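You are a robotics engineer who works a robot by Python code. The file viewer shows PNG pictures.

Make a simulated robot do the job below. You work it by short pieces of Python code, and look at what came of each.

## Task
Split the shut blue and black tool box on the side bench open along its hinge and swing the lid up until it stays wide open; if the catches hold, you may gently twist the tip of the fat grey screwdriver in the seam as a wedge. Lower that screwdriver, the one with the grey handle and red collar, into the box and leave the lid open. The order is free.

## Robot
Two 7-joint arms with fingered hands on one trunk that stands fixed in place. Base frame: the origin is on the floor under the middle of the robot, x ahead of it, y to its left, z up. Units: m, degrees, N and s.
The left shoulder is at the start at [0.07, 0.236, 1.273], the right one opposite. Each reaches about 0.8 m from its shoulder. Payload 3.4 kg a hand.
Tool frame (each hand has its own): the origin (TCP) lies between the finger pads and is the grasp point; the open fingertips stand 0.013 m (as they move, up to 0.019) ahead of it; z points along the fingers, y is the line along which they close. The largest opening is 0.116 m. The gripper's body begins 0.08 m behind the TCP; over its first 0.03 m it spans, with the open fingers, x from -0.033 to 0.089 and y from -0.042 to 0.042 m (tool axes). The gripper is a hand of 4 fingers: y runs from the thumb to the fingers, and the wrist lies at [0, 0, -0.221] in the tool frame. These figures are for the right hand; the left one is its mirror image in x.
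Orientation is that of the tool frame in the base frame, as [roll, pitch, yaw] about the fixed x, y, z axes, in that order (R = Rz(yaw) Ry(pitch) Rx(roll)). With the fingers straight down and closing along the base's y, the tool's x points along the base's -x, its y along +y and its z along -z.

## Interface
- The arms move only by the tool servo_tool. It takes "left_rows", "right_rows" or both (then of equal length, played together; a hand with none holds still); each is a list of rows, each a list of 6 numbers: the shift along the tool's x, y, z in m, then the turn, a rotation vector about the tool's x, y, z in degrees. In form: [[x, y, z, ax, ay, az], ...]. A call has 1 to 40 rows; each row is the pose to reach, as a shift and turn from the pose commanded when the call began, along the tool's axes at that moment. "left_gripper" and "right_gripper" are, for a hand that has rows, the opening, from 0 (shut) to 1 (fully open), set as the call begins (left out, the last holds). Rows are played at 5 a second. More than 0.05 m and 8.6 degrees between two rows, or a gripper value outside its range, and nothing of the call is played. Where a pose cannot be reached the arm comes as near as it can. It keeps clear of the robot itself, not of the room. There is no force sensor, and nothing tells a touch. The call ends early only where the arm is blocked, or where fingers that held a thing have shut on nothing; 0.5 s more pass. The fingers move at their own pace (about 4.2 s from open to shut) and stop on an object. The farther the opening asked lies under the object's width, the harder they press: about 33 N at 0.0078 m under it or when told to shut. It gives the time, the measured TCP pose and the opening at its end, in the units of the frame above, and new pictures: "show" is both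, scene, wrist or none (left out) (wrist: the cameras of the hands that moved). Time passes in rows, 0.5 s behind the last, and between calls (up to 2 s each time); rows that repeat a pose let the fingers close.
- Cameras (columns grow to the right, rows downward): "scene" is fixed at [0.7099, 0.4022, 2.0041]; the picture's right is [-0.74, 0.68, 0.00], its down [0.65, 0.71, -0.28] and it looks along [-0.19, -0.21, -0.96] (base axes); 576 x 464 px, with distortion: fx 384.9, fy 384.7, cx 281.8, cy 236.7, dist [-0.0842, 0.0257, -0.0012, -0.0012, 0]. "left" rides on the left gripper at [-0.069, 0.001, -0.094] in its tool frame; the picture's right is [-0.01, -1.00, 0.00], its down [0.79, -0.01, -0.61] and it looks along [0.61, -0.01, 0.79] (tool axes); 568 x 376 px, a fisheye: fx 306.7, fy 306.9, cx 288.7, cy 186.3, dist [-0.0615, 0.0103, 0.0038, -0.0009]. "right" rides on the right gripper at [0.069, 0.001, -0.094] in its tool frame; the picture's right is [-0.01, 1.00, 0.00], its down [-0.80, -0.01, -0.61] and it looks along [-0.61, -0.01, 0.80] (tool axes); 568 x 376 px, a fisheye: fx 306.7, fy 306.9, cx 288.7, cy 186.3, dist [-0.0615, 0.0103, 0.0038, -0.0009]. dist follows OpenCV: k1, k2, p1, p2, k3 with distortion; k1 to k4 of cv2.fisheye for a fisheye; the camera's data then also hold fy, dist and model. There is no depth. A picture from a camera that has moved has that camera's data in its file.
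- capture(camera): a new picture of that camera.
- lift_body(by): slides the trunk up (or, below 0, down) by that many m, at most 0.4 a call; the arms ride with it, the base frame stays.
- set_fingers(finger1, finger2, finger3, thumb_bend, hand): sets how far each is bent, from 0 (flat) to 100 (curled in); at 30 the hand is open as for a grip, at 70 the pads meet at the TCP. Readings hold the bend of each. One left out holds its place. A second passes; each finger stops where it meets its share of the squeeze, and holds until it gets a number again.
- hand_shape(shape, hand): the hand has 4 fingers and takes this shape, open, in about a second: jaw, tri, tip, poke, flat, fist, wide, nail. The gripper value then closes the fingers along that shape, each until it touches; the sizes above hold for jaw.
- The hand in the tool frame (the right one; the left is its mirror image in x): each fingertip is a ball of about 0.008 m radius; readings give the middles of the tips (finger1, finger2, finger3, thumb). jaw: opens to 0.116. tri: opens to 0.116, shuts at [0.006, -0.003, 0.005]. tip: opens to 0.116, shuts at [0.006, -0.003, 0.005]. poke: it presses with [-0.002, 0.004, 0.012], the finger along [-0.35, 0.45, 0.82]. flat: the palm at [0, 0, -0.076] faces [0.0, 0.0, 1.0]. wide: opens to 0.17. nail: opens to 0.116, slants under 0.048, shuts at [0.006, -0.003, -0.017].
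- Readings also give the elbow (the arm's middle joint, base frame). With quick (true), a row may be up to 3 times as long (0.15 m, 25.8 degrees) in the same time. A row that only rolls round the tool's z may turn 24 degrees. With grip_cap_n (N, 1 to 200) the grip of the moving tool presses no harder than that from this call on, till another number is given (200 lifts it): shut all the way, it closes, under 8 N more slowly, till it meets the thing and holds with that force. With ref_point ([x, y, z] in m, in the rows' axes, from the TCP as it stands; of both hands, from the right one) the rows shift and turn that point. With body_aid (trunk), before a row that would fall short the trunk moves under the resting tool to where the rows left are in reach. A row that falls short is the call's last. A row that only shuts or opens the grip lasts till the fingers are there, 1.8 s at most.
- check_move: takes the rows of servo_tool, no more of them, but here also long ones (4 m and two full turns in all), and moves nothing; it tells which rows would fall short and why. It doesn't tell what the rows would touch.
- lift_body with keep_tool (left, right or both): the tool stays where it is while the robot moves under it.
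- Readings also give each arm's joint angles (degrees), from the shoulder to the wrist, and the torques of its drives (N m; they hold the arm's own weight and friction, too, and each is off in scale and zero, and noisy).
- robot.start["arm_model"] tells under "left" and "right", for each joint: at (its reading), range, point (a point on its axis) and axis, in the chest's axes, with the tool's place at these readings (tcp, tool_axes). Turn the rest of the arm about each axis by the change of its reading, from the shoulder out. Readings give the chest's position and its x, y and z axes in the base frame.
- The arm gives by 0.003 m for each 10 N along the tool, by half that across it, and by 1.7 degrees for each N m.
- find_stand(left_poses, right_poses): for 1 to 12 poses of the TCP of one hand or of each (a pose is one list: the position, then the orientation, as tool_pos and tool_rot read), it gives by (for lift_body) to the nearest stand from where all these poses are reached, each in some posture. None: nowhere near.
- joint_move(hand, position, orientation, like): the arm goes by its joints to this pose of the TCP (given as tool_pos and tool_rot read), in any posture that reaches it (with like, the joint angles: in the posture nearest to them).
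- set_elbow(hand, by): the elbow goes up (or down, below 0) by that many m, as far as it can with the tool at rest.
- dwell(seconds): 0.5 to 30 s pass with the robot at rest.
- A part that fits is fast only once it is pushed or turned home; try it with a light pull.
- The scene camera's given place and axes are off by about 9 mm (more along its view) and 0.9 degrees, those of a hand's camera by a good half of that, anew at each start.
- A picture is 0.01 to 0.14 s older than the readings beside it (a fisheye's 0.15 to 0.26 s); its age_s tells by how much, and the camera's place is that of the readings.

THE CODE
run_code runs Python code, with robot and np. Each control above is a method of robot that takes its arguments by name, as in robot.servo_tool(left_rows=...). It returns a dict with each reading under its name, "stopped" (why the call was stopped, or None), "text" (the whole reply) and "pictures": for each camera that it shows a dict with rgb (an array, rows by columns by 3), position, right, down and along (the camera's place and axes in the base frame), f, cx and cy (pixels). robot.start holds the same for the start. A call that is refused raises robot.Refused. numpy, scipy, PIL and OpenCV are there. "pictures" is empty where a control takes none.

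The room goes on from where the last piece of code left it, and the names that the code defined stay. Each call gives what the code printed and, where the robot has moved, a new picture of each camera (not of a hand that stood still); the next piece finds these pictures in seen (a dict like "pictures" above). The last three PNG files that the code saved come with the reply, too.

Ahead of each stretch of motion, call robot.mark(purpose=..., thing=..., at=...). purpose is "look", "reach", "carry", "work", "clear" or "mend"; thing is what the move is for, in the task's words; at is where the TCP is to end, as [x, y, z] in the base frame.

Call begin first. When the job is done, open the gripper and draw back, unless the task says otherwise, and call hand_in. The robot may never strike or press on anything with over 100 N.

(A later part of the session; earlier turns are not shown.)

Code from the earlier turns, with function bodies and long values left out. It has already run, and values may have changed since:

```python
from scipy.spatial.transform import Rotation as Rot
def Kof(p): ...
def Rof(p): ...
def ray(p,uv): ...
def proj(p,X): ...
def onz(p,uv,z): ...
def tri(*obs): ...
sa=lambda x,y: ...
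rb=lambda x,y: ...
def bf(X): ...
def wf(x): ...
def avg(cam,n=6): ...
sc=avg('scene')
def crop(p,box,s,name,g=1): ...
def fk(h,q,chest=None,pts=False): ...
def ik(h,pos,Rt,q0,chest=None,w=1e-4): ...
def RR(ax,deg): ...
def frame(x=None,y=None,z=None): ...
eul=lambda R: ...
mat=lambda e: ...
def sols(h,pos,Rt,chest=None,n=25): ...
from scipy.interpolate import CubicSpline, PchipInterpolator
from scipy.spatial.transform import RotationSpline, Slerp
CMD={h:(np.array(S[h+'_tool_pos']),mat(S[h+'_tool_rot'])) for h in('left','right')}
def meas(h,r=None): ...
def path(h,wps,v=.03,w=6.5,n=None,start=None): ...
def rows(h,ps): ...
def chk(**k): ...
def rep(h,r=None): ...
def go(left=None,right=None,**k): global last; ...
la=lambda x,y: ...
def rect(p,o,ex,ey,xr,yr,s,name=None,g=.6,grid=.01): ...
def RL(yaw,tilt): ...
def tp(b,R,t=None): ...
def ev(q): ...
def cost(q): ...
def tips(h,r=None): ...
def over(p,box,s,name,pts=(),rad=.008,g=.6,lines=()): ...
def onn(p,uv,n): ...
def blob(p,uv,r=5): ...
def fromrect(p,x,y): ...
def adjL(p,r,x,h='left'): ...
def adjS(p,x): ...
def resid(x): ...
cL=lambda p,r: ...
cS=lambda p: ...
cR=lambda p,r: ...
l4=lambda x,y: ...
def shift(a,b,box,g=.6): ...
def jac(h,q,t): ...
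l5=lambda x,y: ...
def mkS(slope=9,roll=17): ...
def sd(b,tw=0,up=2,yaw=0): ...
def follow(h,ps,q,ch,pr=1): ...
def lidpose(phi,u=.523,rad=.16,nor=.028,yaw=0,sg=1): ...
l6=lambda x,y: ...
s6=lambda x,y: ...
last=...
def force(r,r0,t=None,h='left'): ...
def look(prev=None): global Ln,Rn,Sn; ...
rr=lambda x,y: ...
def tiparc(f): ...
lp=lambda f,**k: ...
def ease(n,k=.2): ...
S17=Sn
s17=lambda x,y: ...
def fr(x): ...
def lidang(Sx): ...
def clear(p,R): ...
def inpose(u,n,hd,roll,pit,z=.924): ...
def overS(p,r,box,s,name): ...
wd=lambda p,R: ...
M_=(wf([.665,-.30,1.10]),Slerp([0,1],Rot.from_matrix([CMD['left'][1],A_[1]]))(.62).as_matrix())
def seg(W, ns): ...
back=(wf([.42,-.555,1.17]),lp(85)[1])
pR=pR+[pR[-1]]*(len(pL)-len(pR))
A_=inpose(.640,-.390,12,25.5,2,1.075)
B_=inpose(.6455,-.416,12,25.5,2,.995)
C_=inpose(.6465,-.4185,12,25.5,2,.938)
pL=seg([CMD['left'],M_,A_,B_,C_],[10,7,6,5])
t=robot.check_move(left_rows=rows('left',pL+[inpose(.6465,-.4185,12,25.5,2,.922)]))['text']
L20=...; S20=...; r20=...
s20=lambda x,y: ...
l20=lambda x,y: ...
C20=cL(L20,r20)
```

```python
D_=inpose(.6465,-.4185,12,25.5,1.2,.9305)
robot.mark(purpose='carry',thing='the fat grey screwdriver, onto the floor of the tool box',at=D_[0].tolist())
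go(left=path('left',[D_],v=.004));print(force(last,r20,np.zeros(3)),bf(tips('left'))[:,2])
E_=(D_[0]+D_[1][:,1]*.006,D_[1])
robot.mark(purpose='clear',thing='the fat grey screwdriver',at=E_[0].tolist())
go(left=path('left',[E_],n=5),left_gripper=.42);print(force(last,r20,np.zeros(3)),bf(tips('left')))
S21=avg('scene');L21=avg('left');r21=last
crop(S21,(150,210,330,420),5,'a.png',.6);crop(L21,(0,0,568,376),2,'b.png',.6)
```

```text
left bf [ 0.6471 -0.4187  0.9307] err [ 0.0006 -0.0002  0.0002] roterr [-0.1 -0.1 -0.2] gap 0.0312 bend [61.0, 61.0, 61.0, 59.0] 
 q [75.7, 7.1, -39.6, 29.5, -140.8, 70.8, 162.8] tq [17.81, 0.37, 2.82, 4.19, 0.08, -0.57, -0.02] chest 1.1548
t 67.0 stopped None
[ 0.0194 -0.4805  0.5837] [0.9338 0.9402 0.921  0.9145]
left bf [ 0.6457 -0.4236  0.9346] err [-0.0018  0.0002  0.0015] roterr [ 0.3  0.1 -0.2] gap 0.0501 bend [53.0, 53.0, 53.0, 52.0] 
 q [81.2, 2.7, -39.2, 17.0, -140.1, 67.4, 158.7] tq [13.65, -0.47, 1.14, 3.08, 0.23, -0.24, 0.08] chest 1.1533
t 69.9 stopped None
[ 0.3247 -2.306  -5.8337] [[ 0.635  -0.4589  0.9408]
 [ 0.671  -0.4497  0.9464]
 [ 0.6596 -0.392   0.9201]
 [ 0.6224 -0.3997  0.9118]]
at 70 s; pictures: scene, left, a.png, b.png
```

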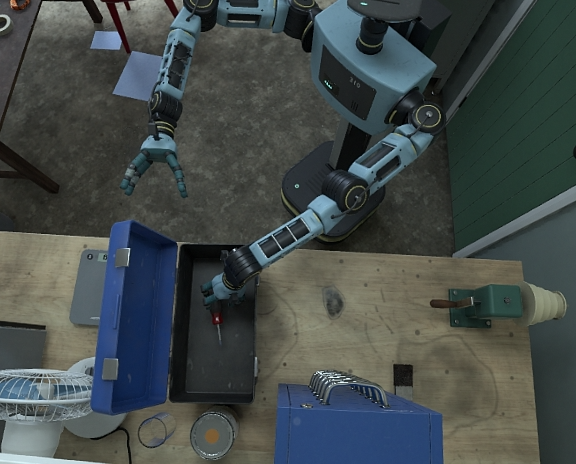

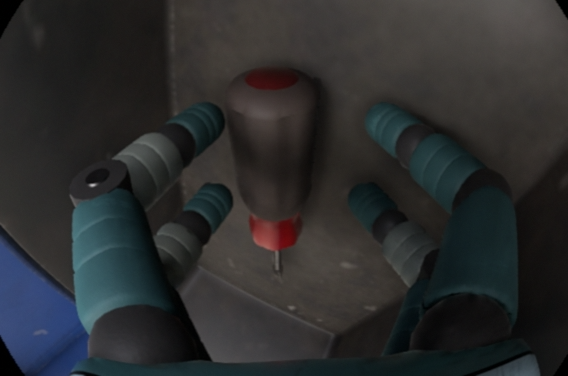

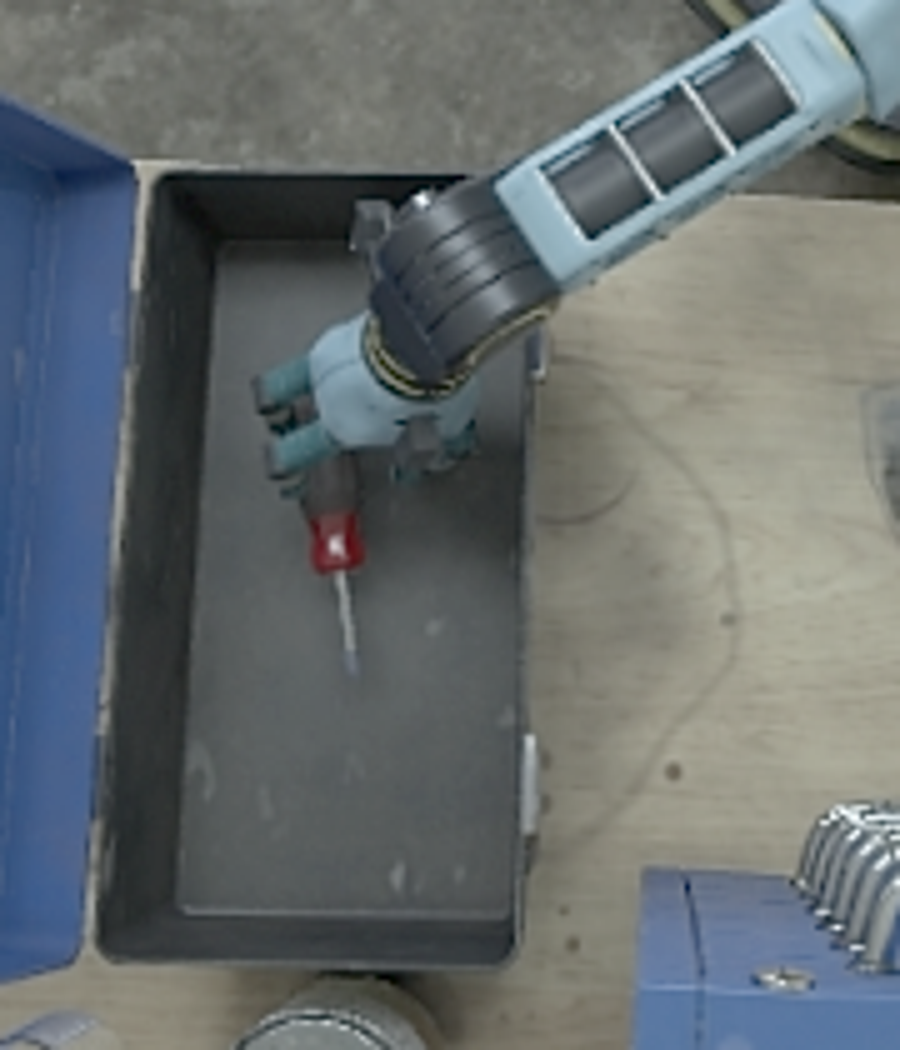

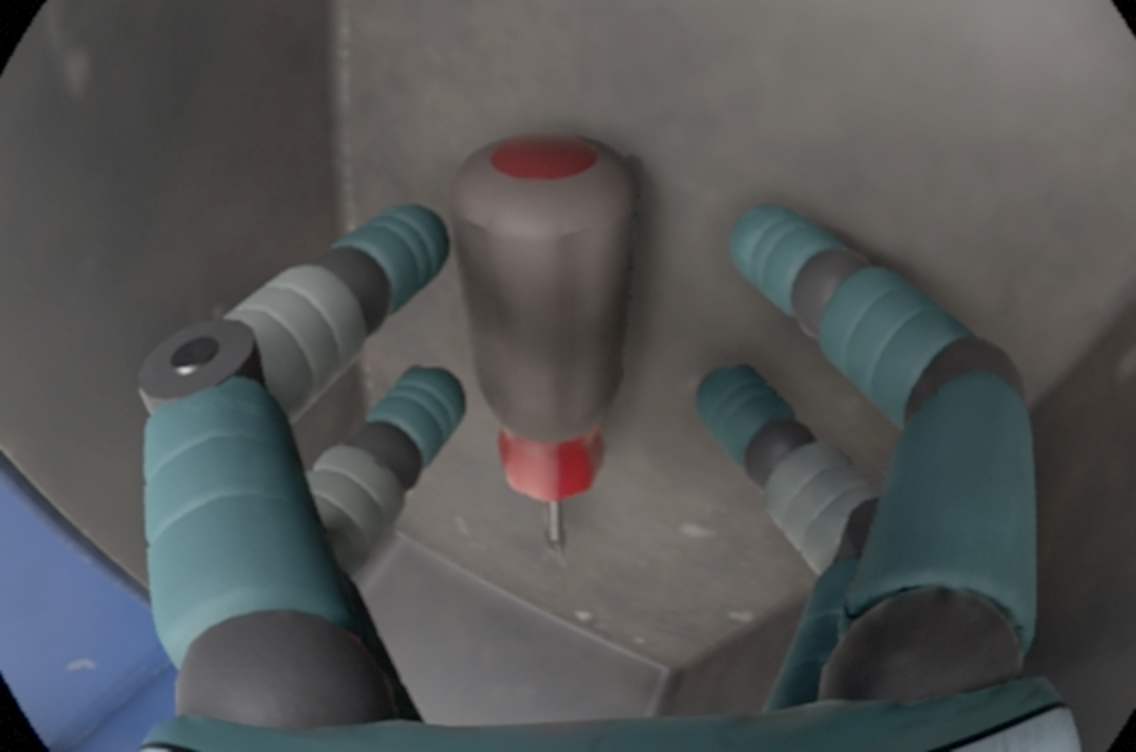

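```python
B2=inpose(.6445,-.417,12,25.5,1.5,.995);A2=inpose(.635,-.385,12,25.5,2,1.085);F_=inpose(.52,-.20,0,20,4,1.15)
pL=seg([CMD['left'],B2,A2,F_],[4,4,8])
print([clear(p,R).min().round(3) for p,R in pL])
t=robot.check_move(left_rows=rows('left',pL))['text'];print(t[:300])
if t.startswith('every'):
    robot.mark(purpose='clear',thing='the tool box',at=F_[0].tolist())
    go(left=pL)
    S22=avg('scene');R22=avg('right')
    crop(S22,(40,190,300,464),3.8,'a.png',.7);crop(R22,(100,0,480,320),2.8,'b.png',.7)
    print(lidang(S22),'box',shift(S17,S22,(235,385,262,408)))
    for nm,bx in(('fan',(5,365,70,455)),('scale',(70,250,96,326)),('glass',(135,420,170,452)),('can',(188,420,240,460)),('brush',(390,360,418,398))):print(nm,shift(sc,S22,bx))
```

```text
[np.float64(0.015), np.float64(0.015), np.float64(0.019), np.float64(0.024), np.float64(0.021), np.float64(0.023), np.float64(0.037), np.float64(0.047), np.float64(0.051), np.float64(0.059), np.float64(0.071), np.float64(0.082), np.float64(0.09), np.float64(0.095), np.float64(0.097), np.float64(0.097)]
left hand would fall short: row 15, 16 (row 15: joint 3, 7 at its end (1 is at the shoulder); short by 0.011 m and 0.0 degrees; another posture of the arm reaches the last pose; with body_aid the robot looks for a place from which the rows are in reach)
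left fingertips at the last pose, as now bent
at 70 s; pictures: scene
```

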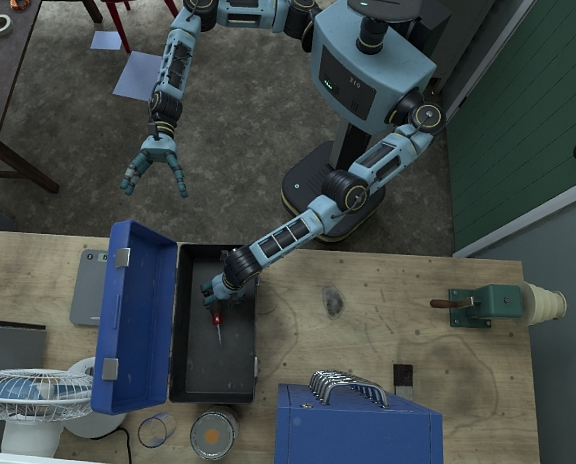

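```python
F_=inpose(.58,-.19,-35,15,8,1.13);A2=inpose(.635,-.385,5,25.5,2,1.085)
pL=seg([CMD['left'],B2,A2,F_],[4,4,9])
print(min(clear(p,R).min().round(3) for p,R in pL))
t=robot.check_move(left_rows=rows('left',pL))['text'];print(t[:300])
if t.startswith('every'):
    robot.mark(purpose='clear',thing='the tool box',at=F_[0].tolist())
    go(left=pL)
    S22=avg('scene');R22=avg('right')
    crop(S22,(40,190,300,464),3.8,'a.png',.7);crop(R22,(100,0,480,320),2.8,'b.png',.7)
    print(lidang(S22),'box',shift(S17,S22,(235,385,262,408)))
    for nm,bx in(('fan',(5,365,70,455)),('scale',(70,250,96,326)),('glass',(135,420,170,452)),('can',(188,420,240,460)),('brush',(390,360,418,398))):print(nm,shift(sc,S22,bx))
```

```text
0.015
every row is in reach
left fingertips at the last pose, as now bent (base frame): [[0.522, 0.261, 1.128], [0.558, 0.27, 1.139], [0.547, 0.332, 1.122], [0.511, 0.324, 1.111]]
left bf [ 0.5795 -0.1899  1.1312] err [-0.0005  0.0001  0.0012] roterr [0.  0.1 0. ] gap 0.0486 bend [53.0, 53.0, 53.0, 53.0] 
 q [79.7, 54.4, -41.5, 93.0, -96.9, 107.9, 135.7] tq [10.82, 1.58, 5.61, 0.36, 0.01, -0.31, 0.03] chest 1.1539
t 73.9 stopped None
[(np.float64(105.8), 0.73), (np.float64(106.0), 0.82)] box [ 0.01 -0.02]
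fan [-0.02  0.01]
scale [ 0.04 -0.02]
glass [-0.06  0.01]
can [ 0.02 -0.05]
brush [-0.03 -0.06]
at 74 s; pictures: scene, left, a.png, b.png
```

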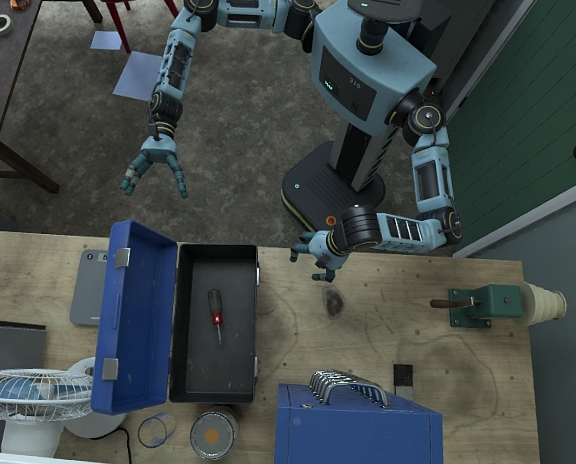

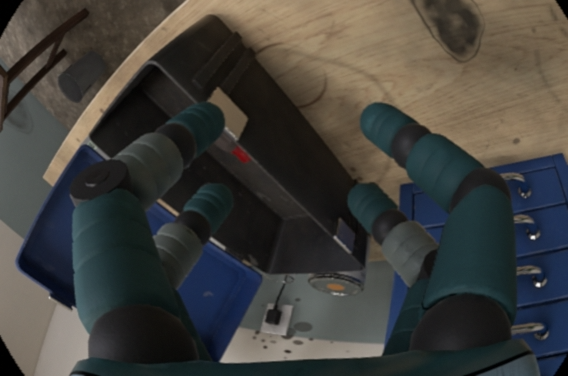

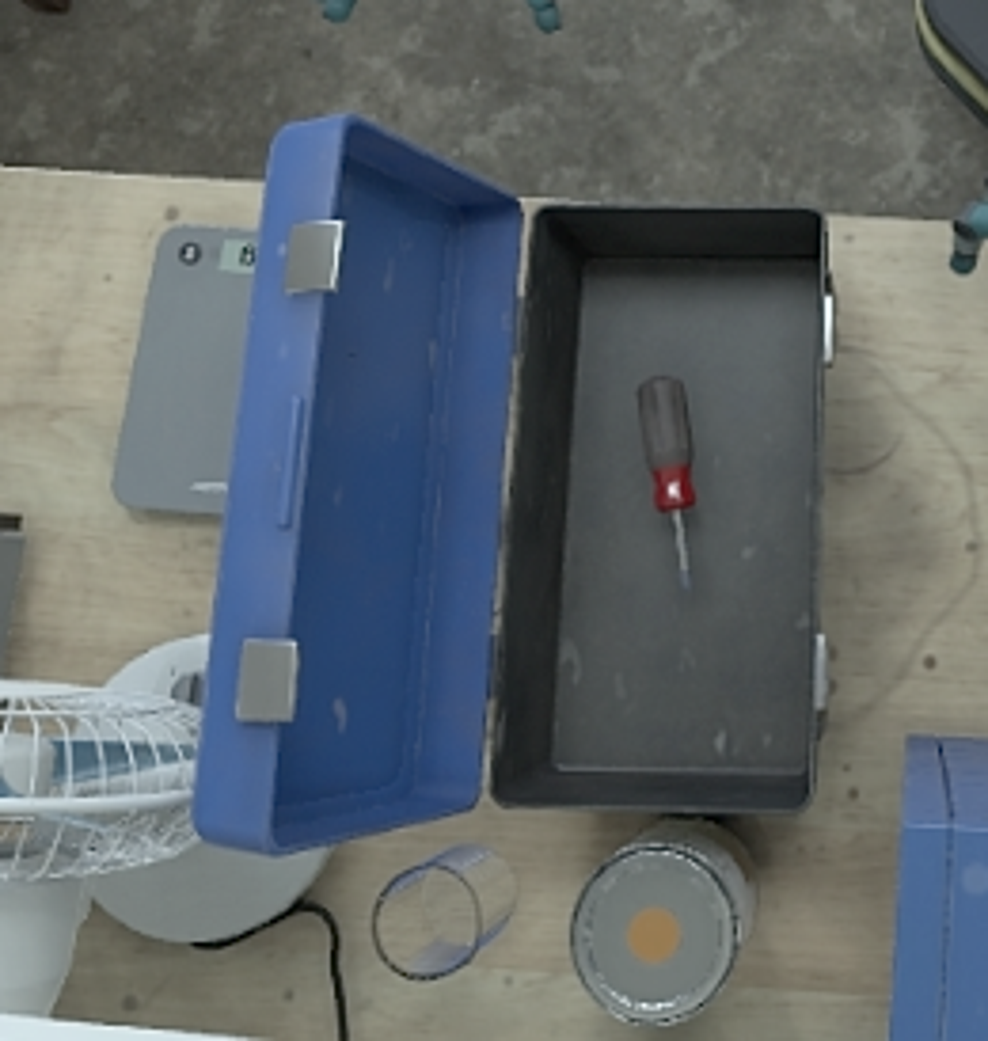

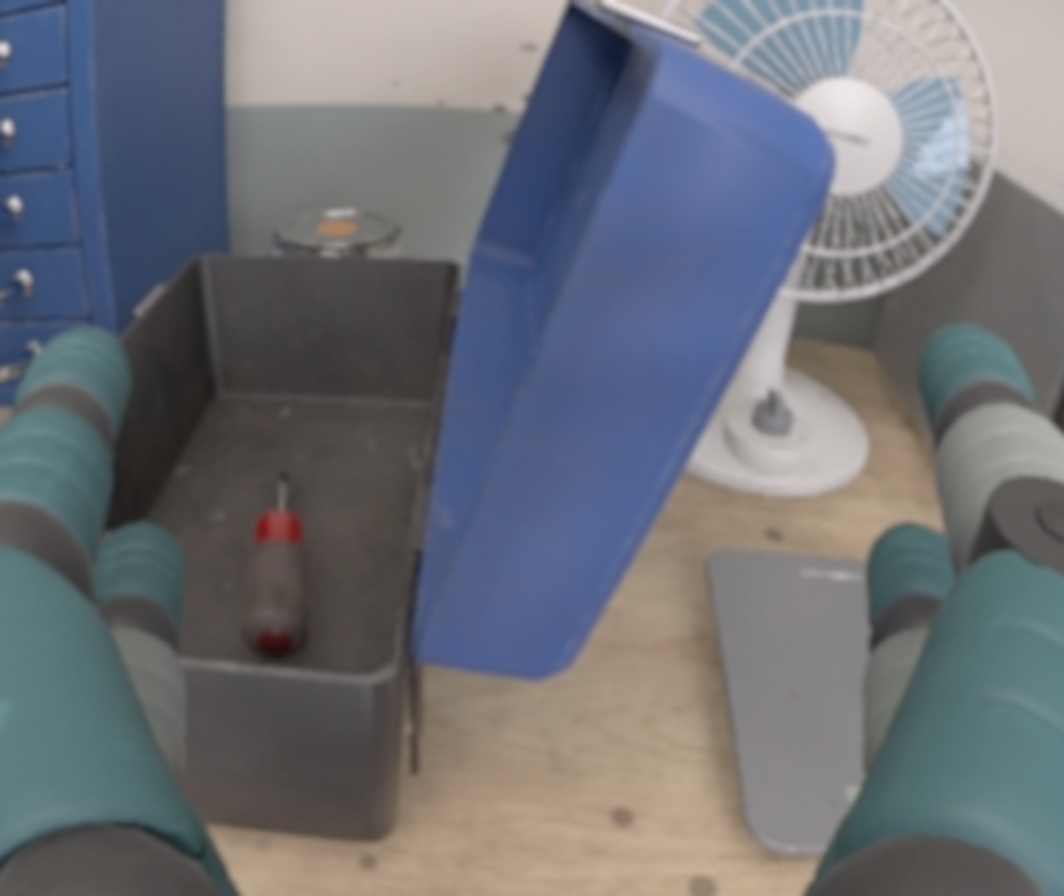

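Request:
hand_in()

```text
Handed in.
```

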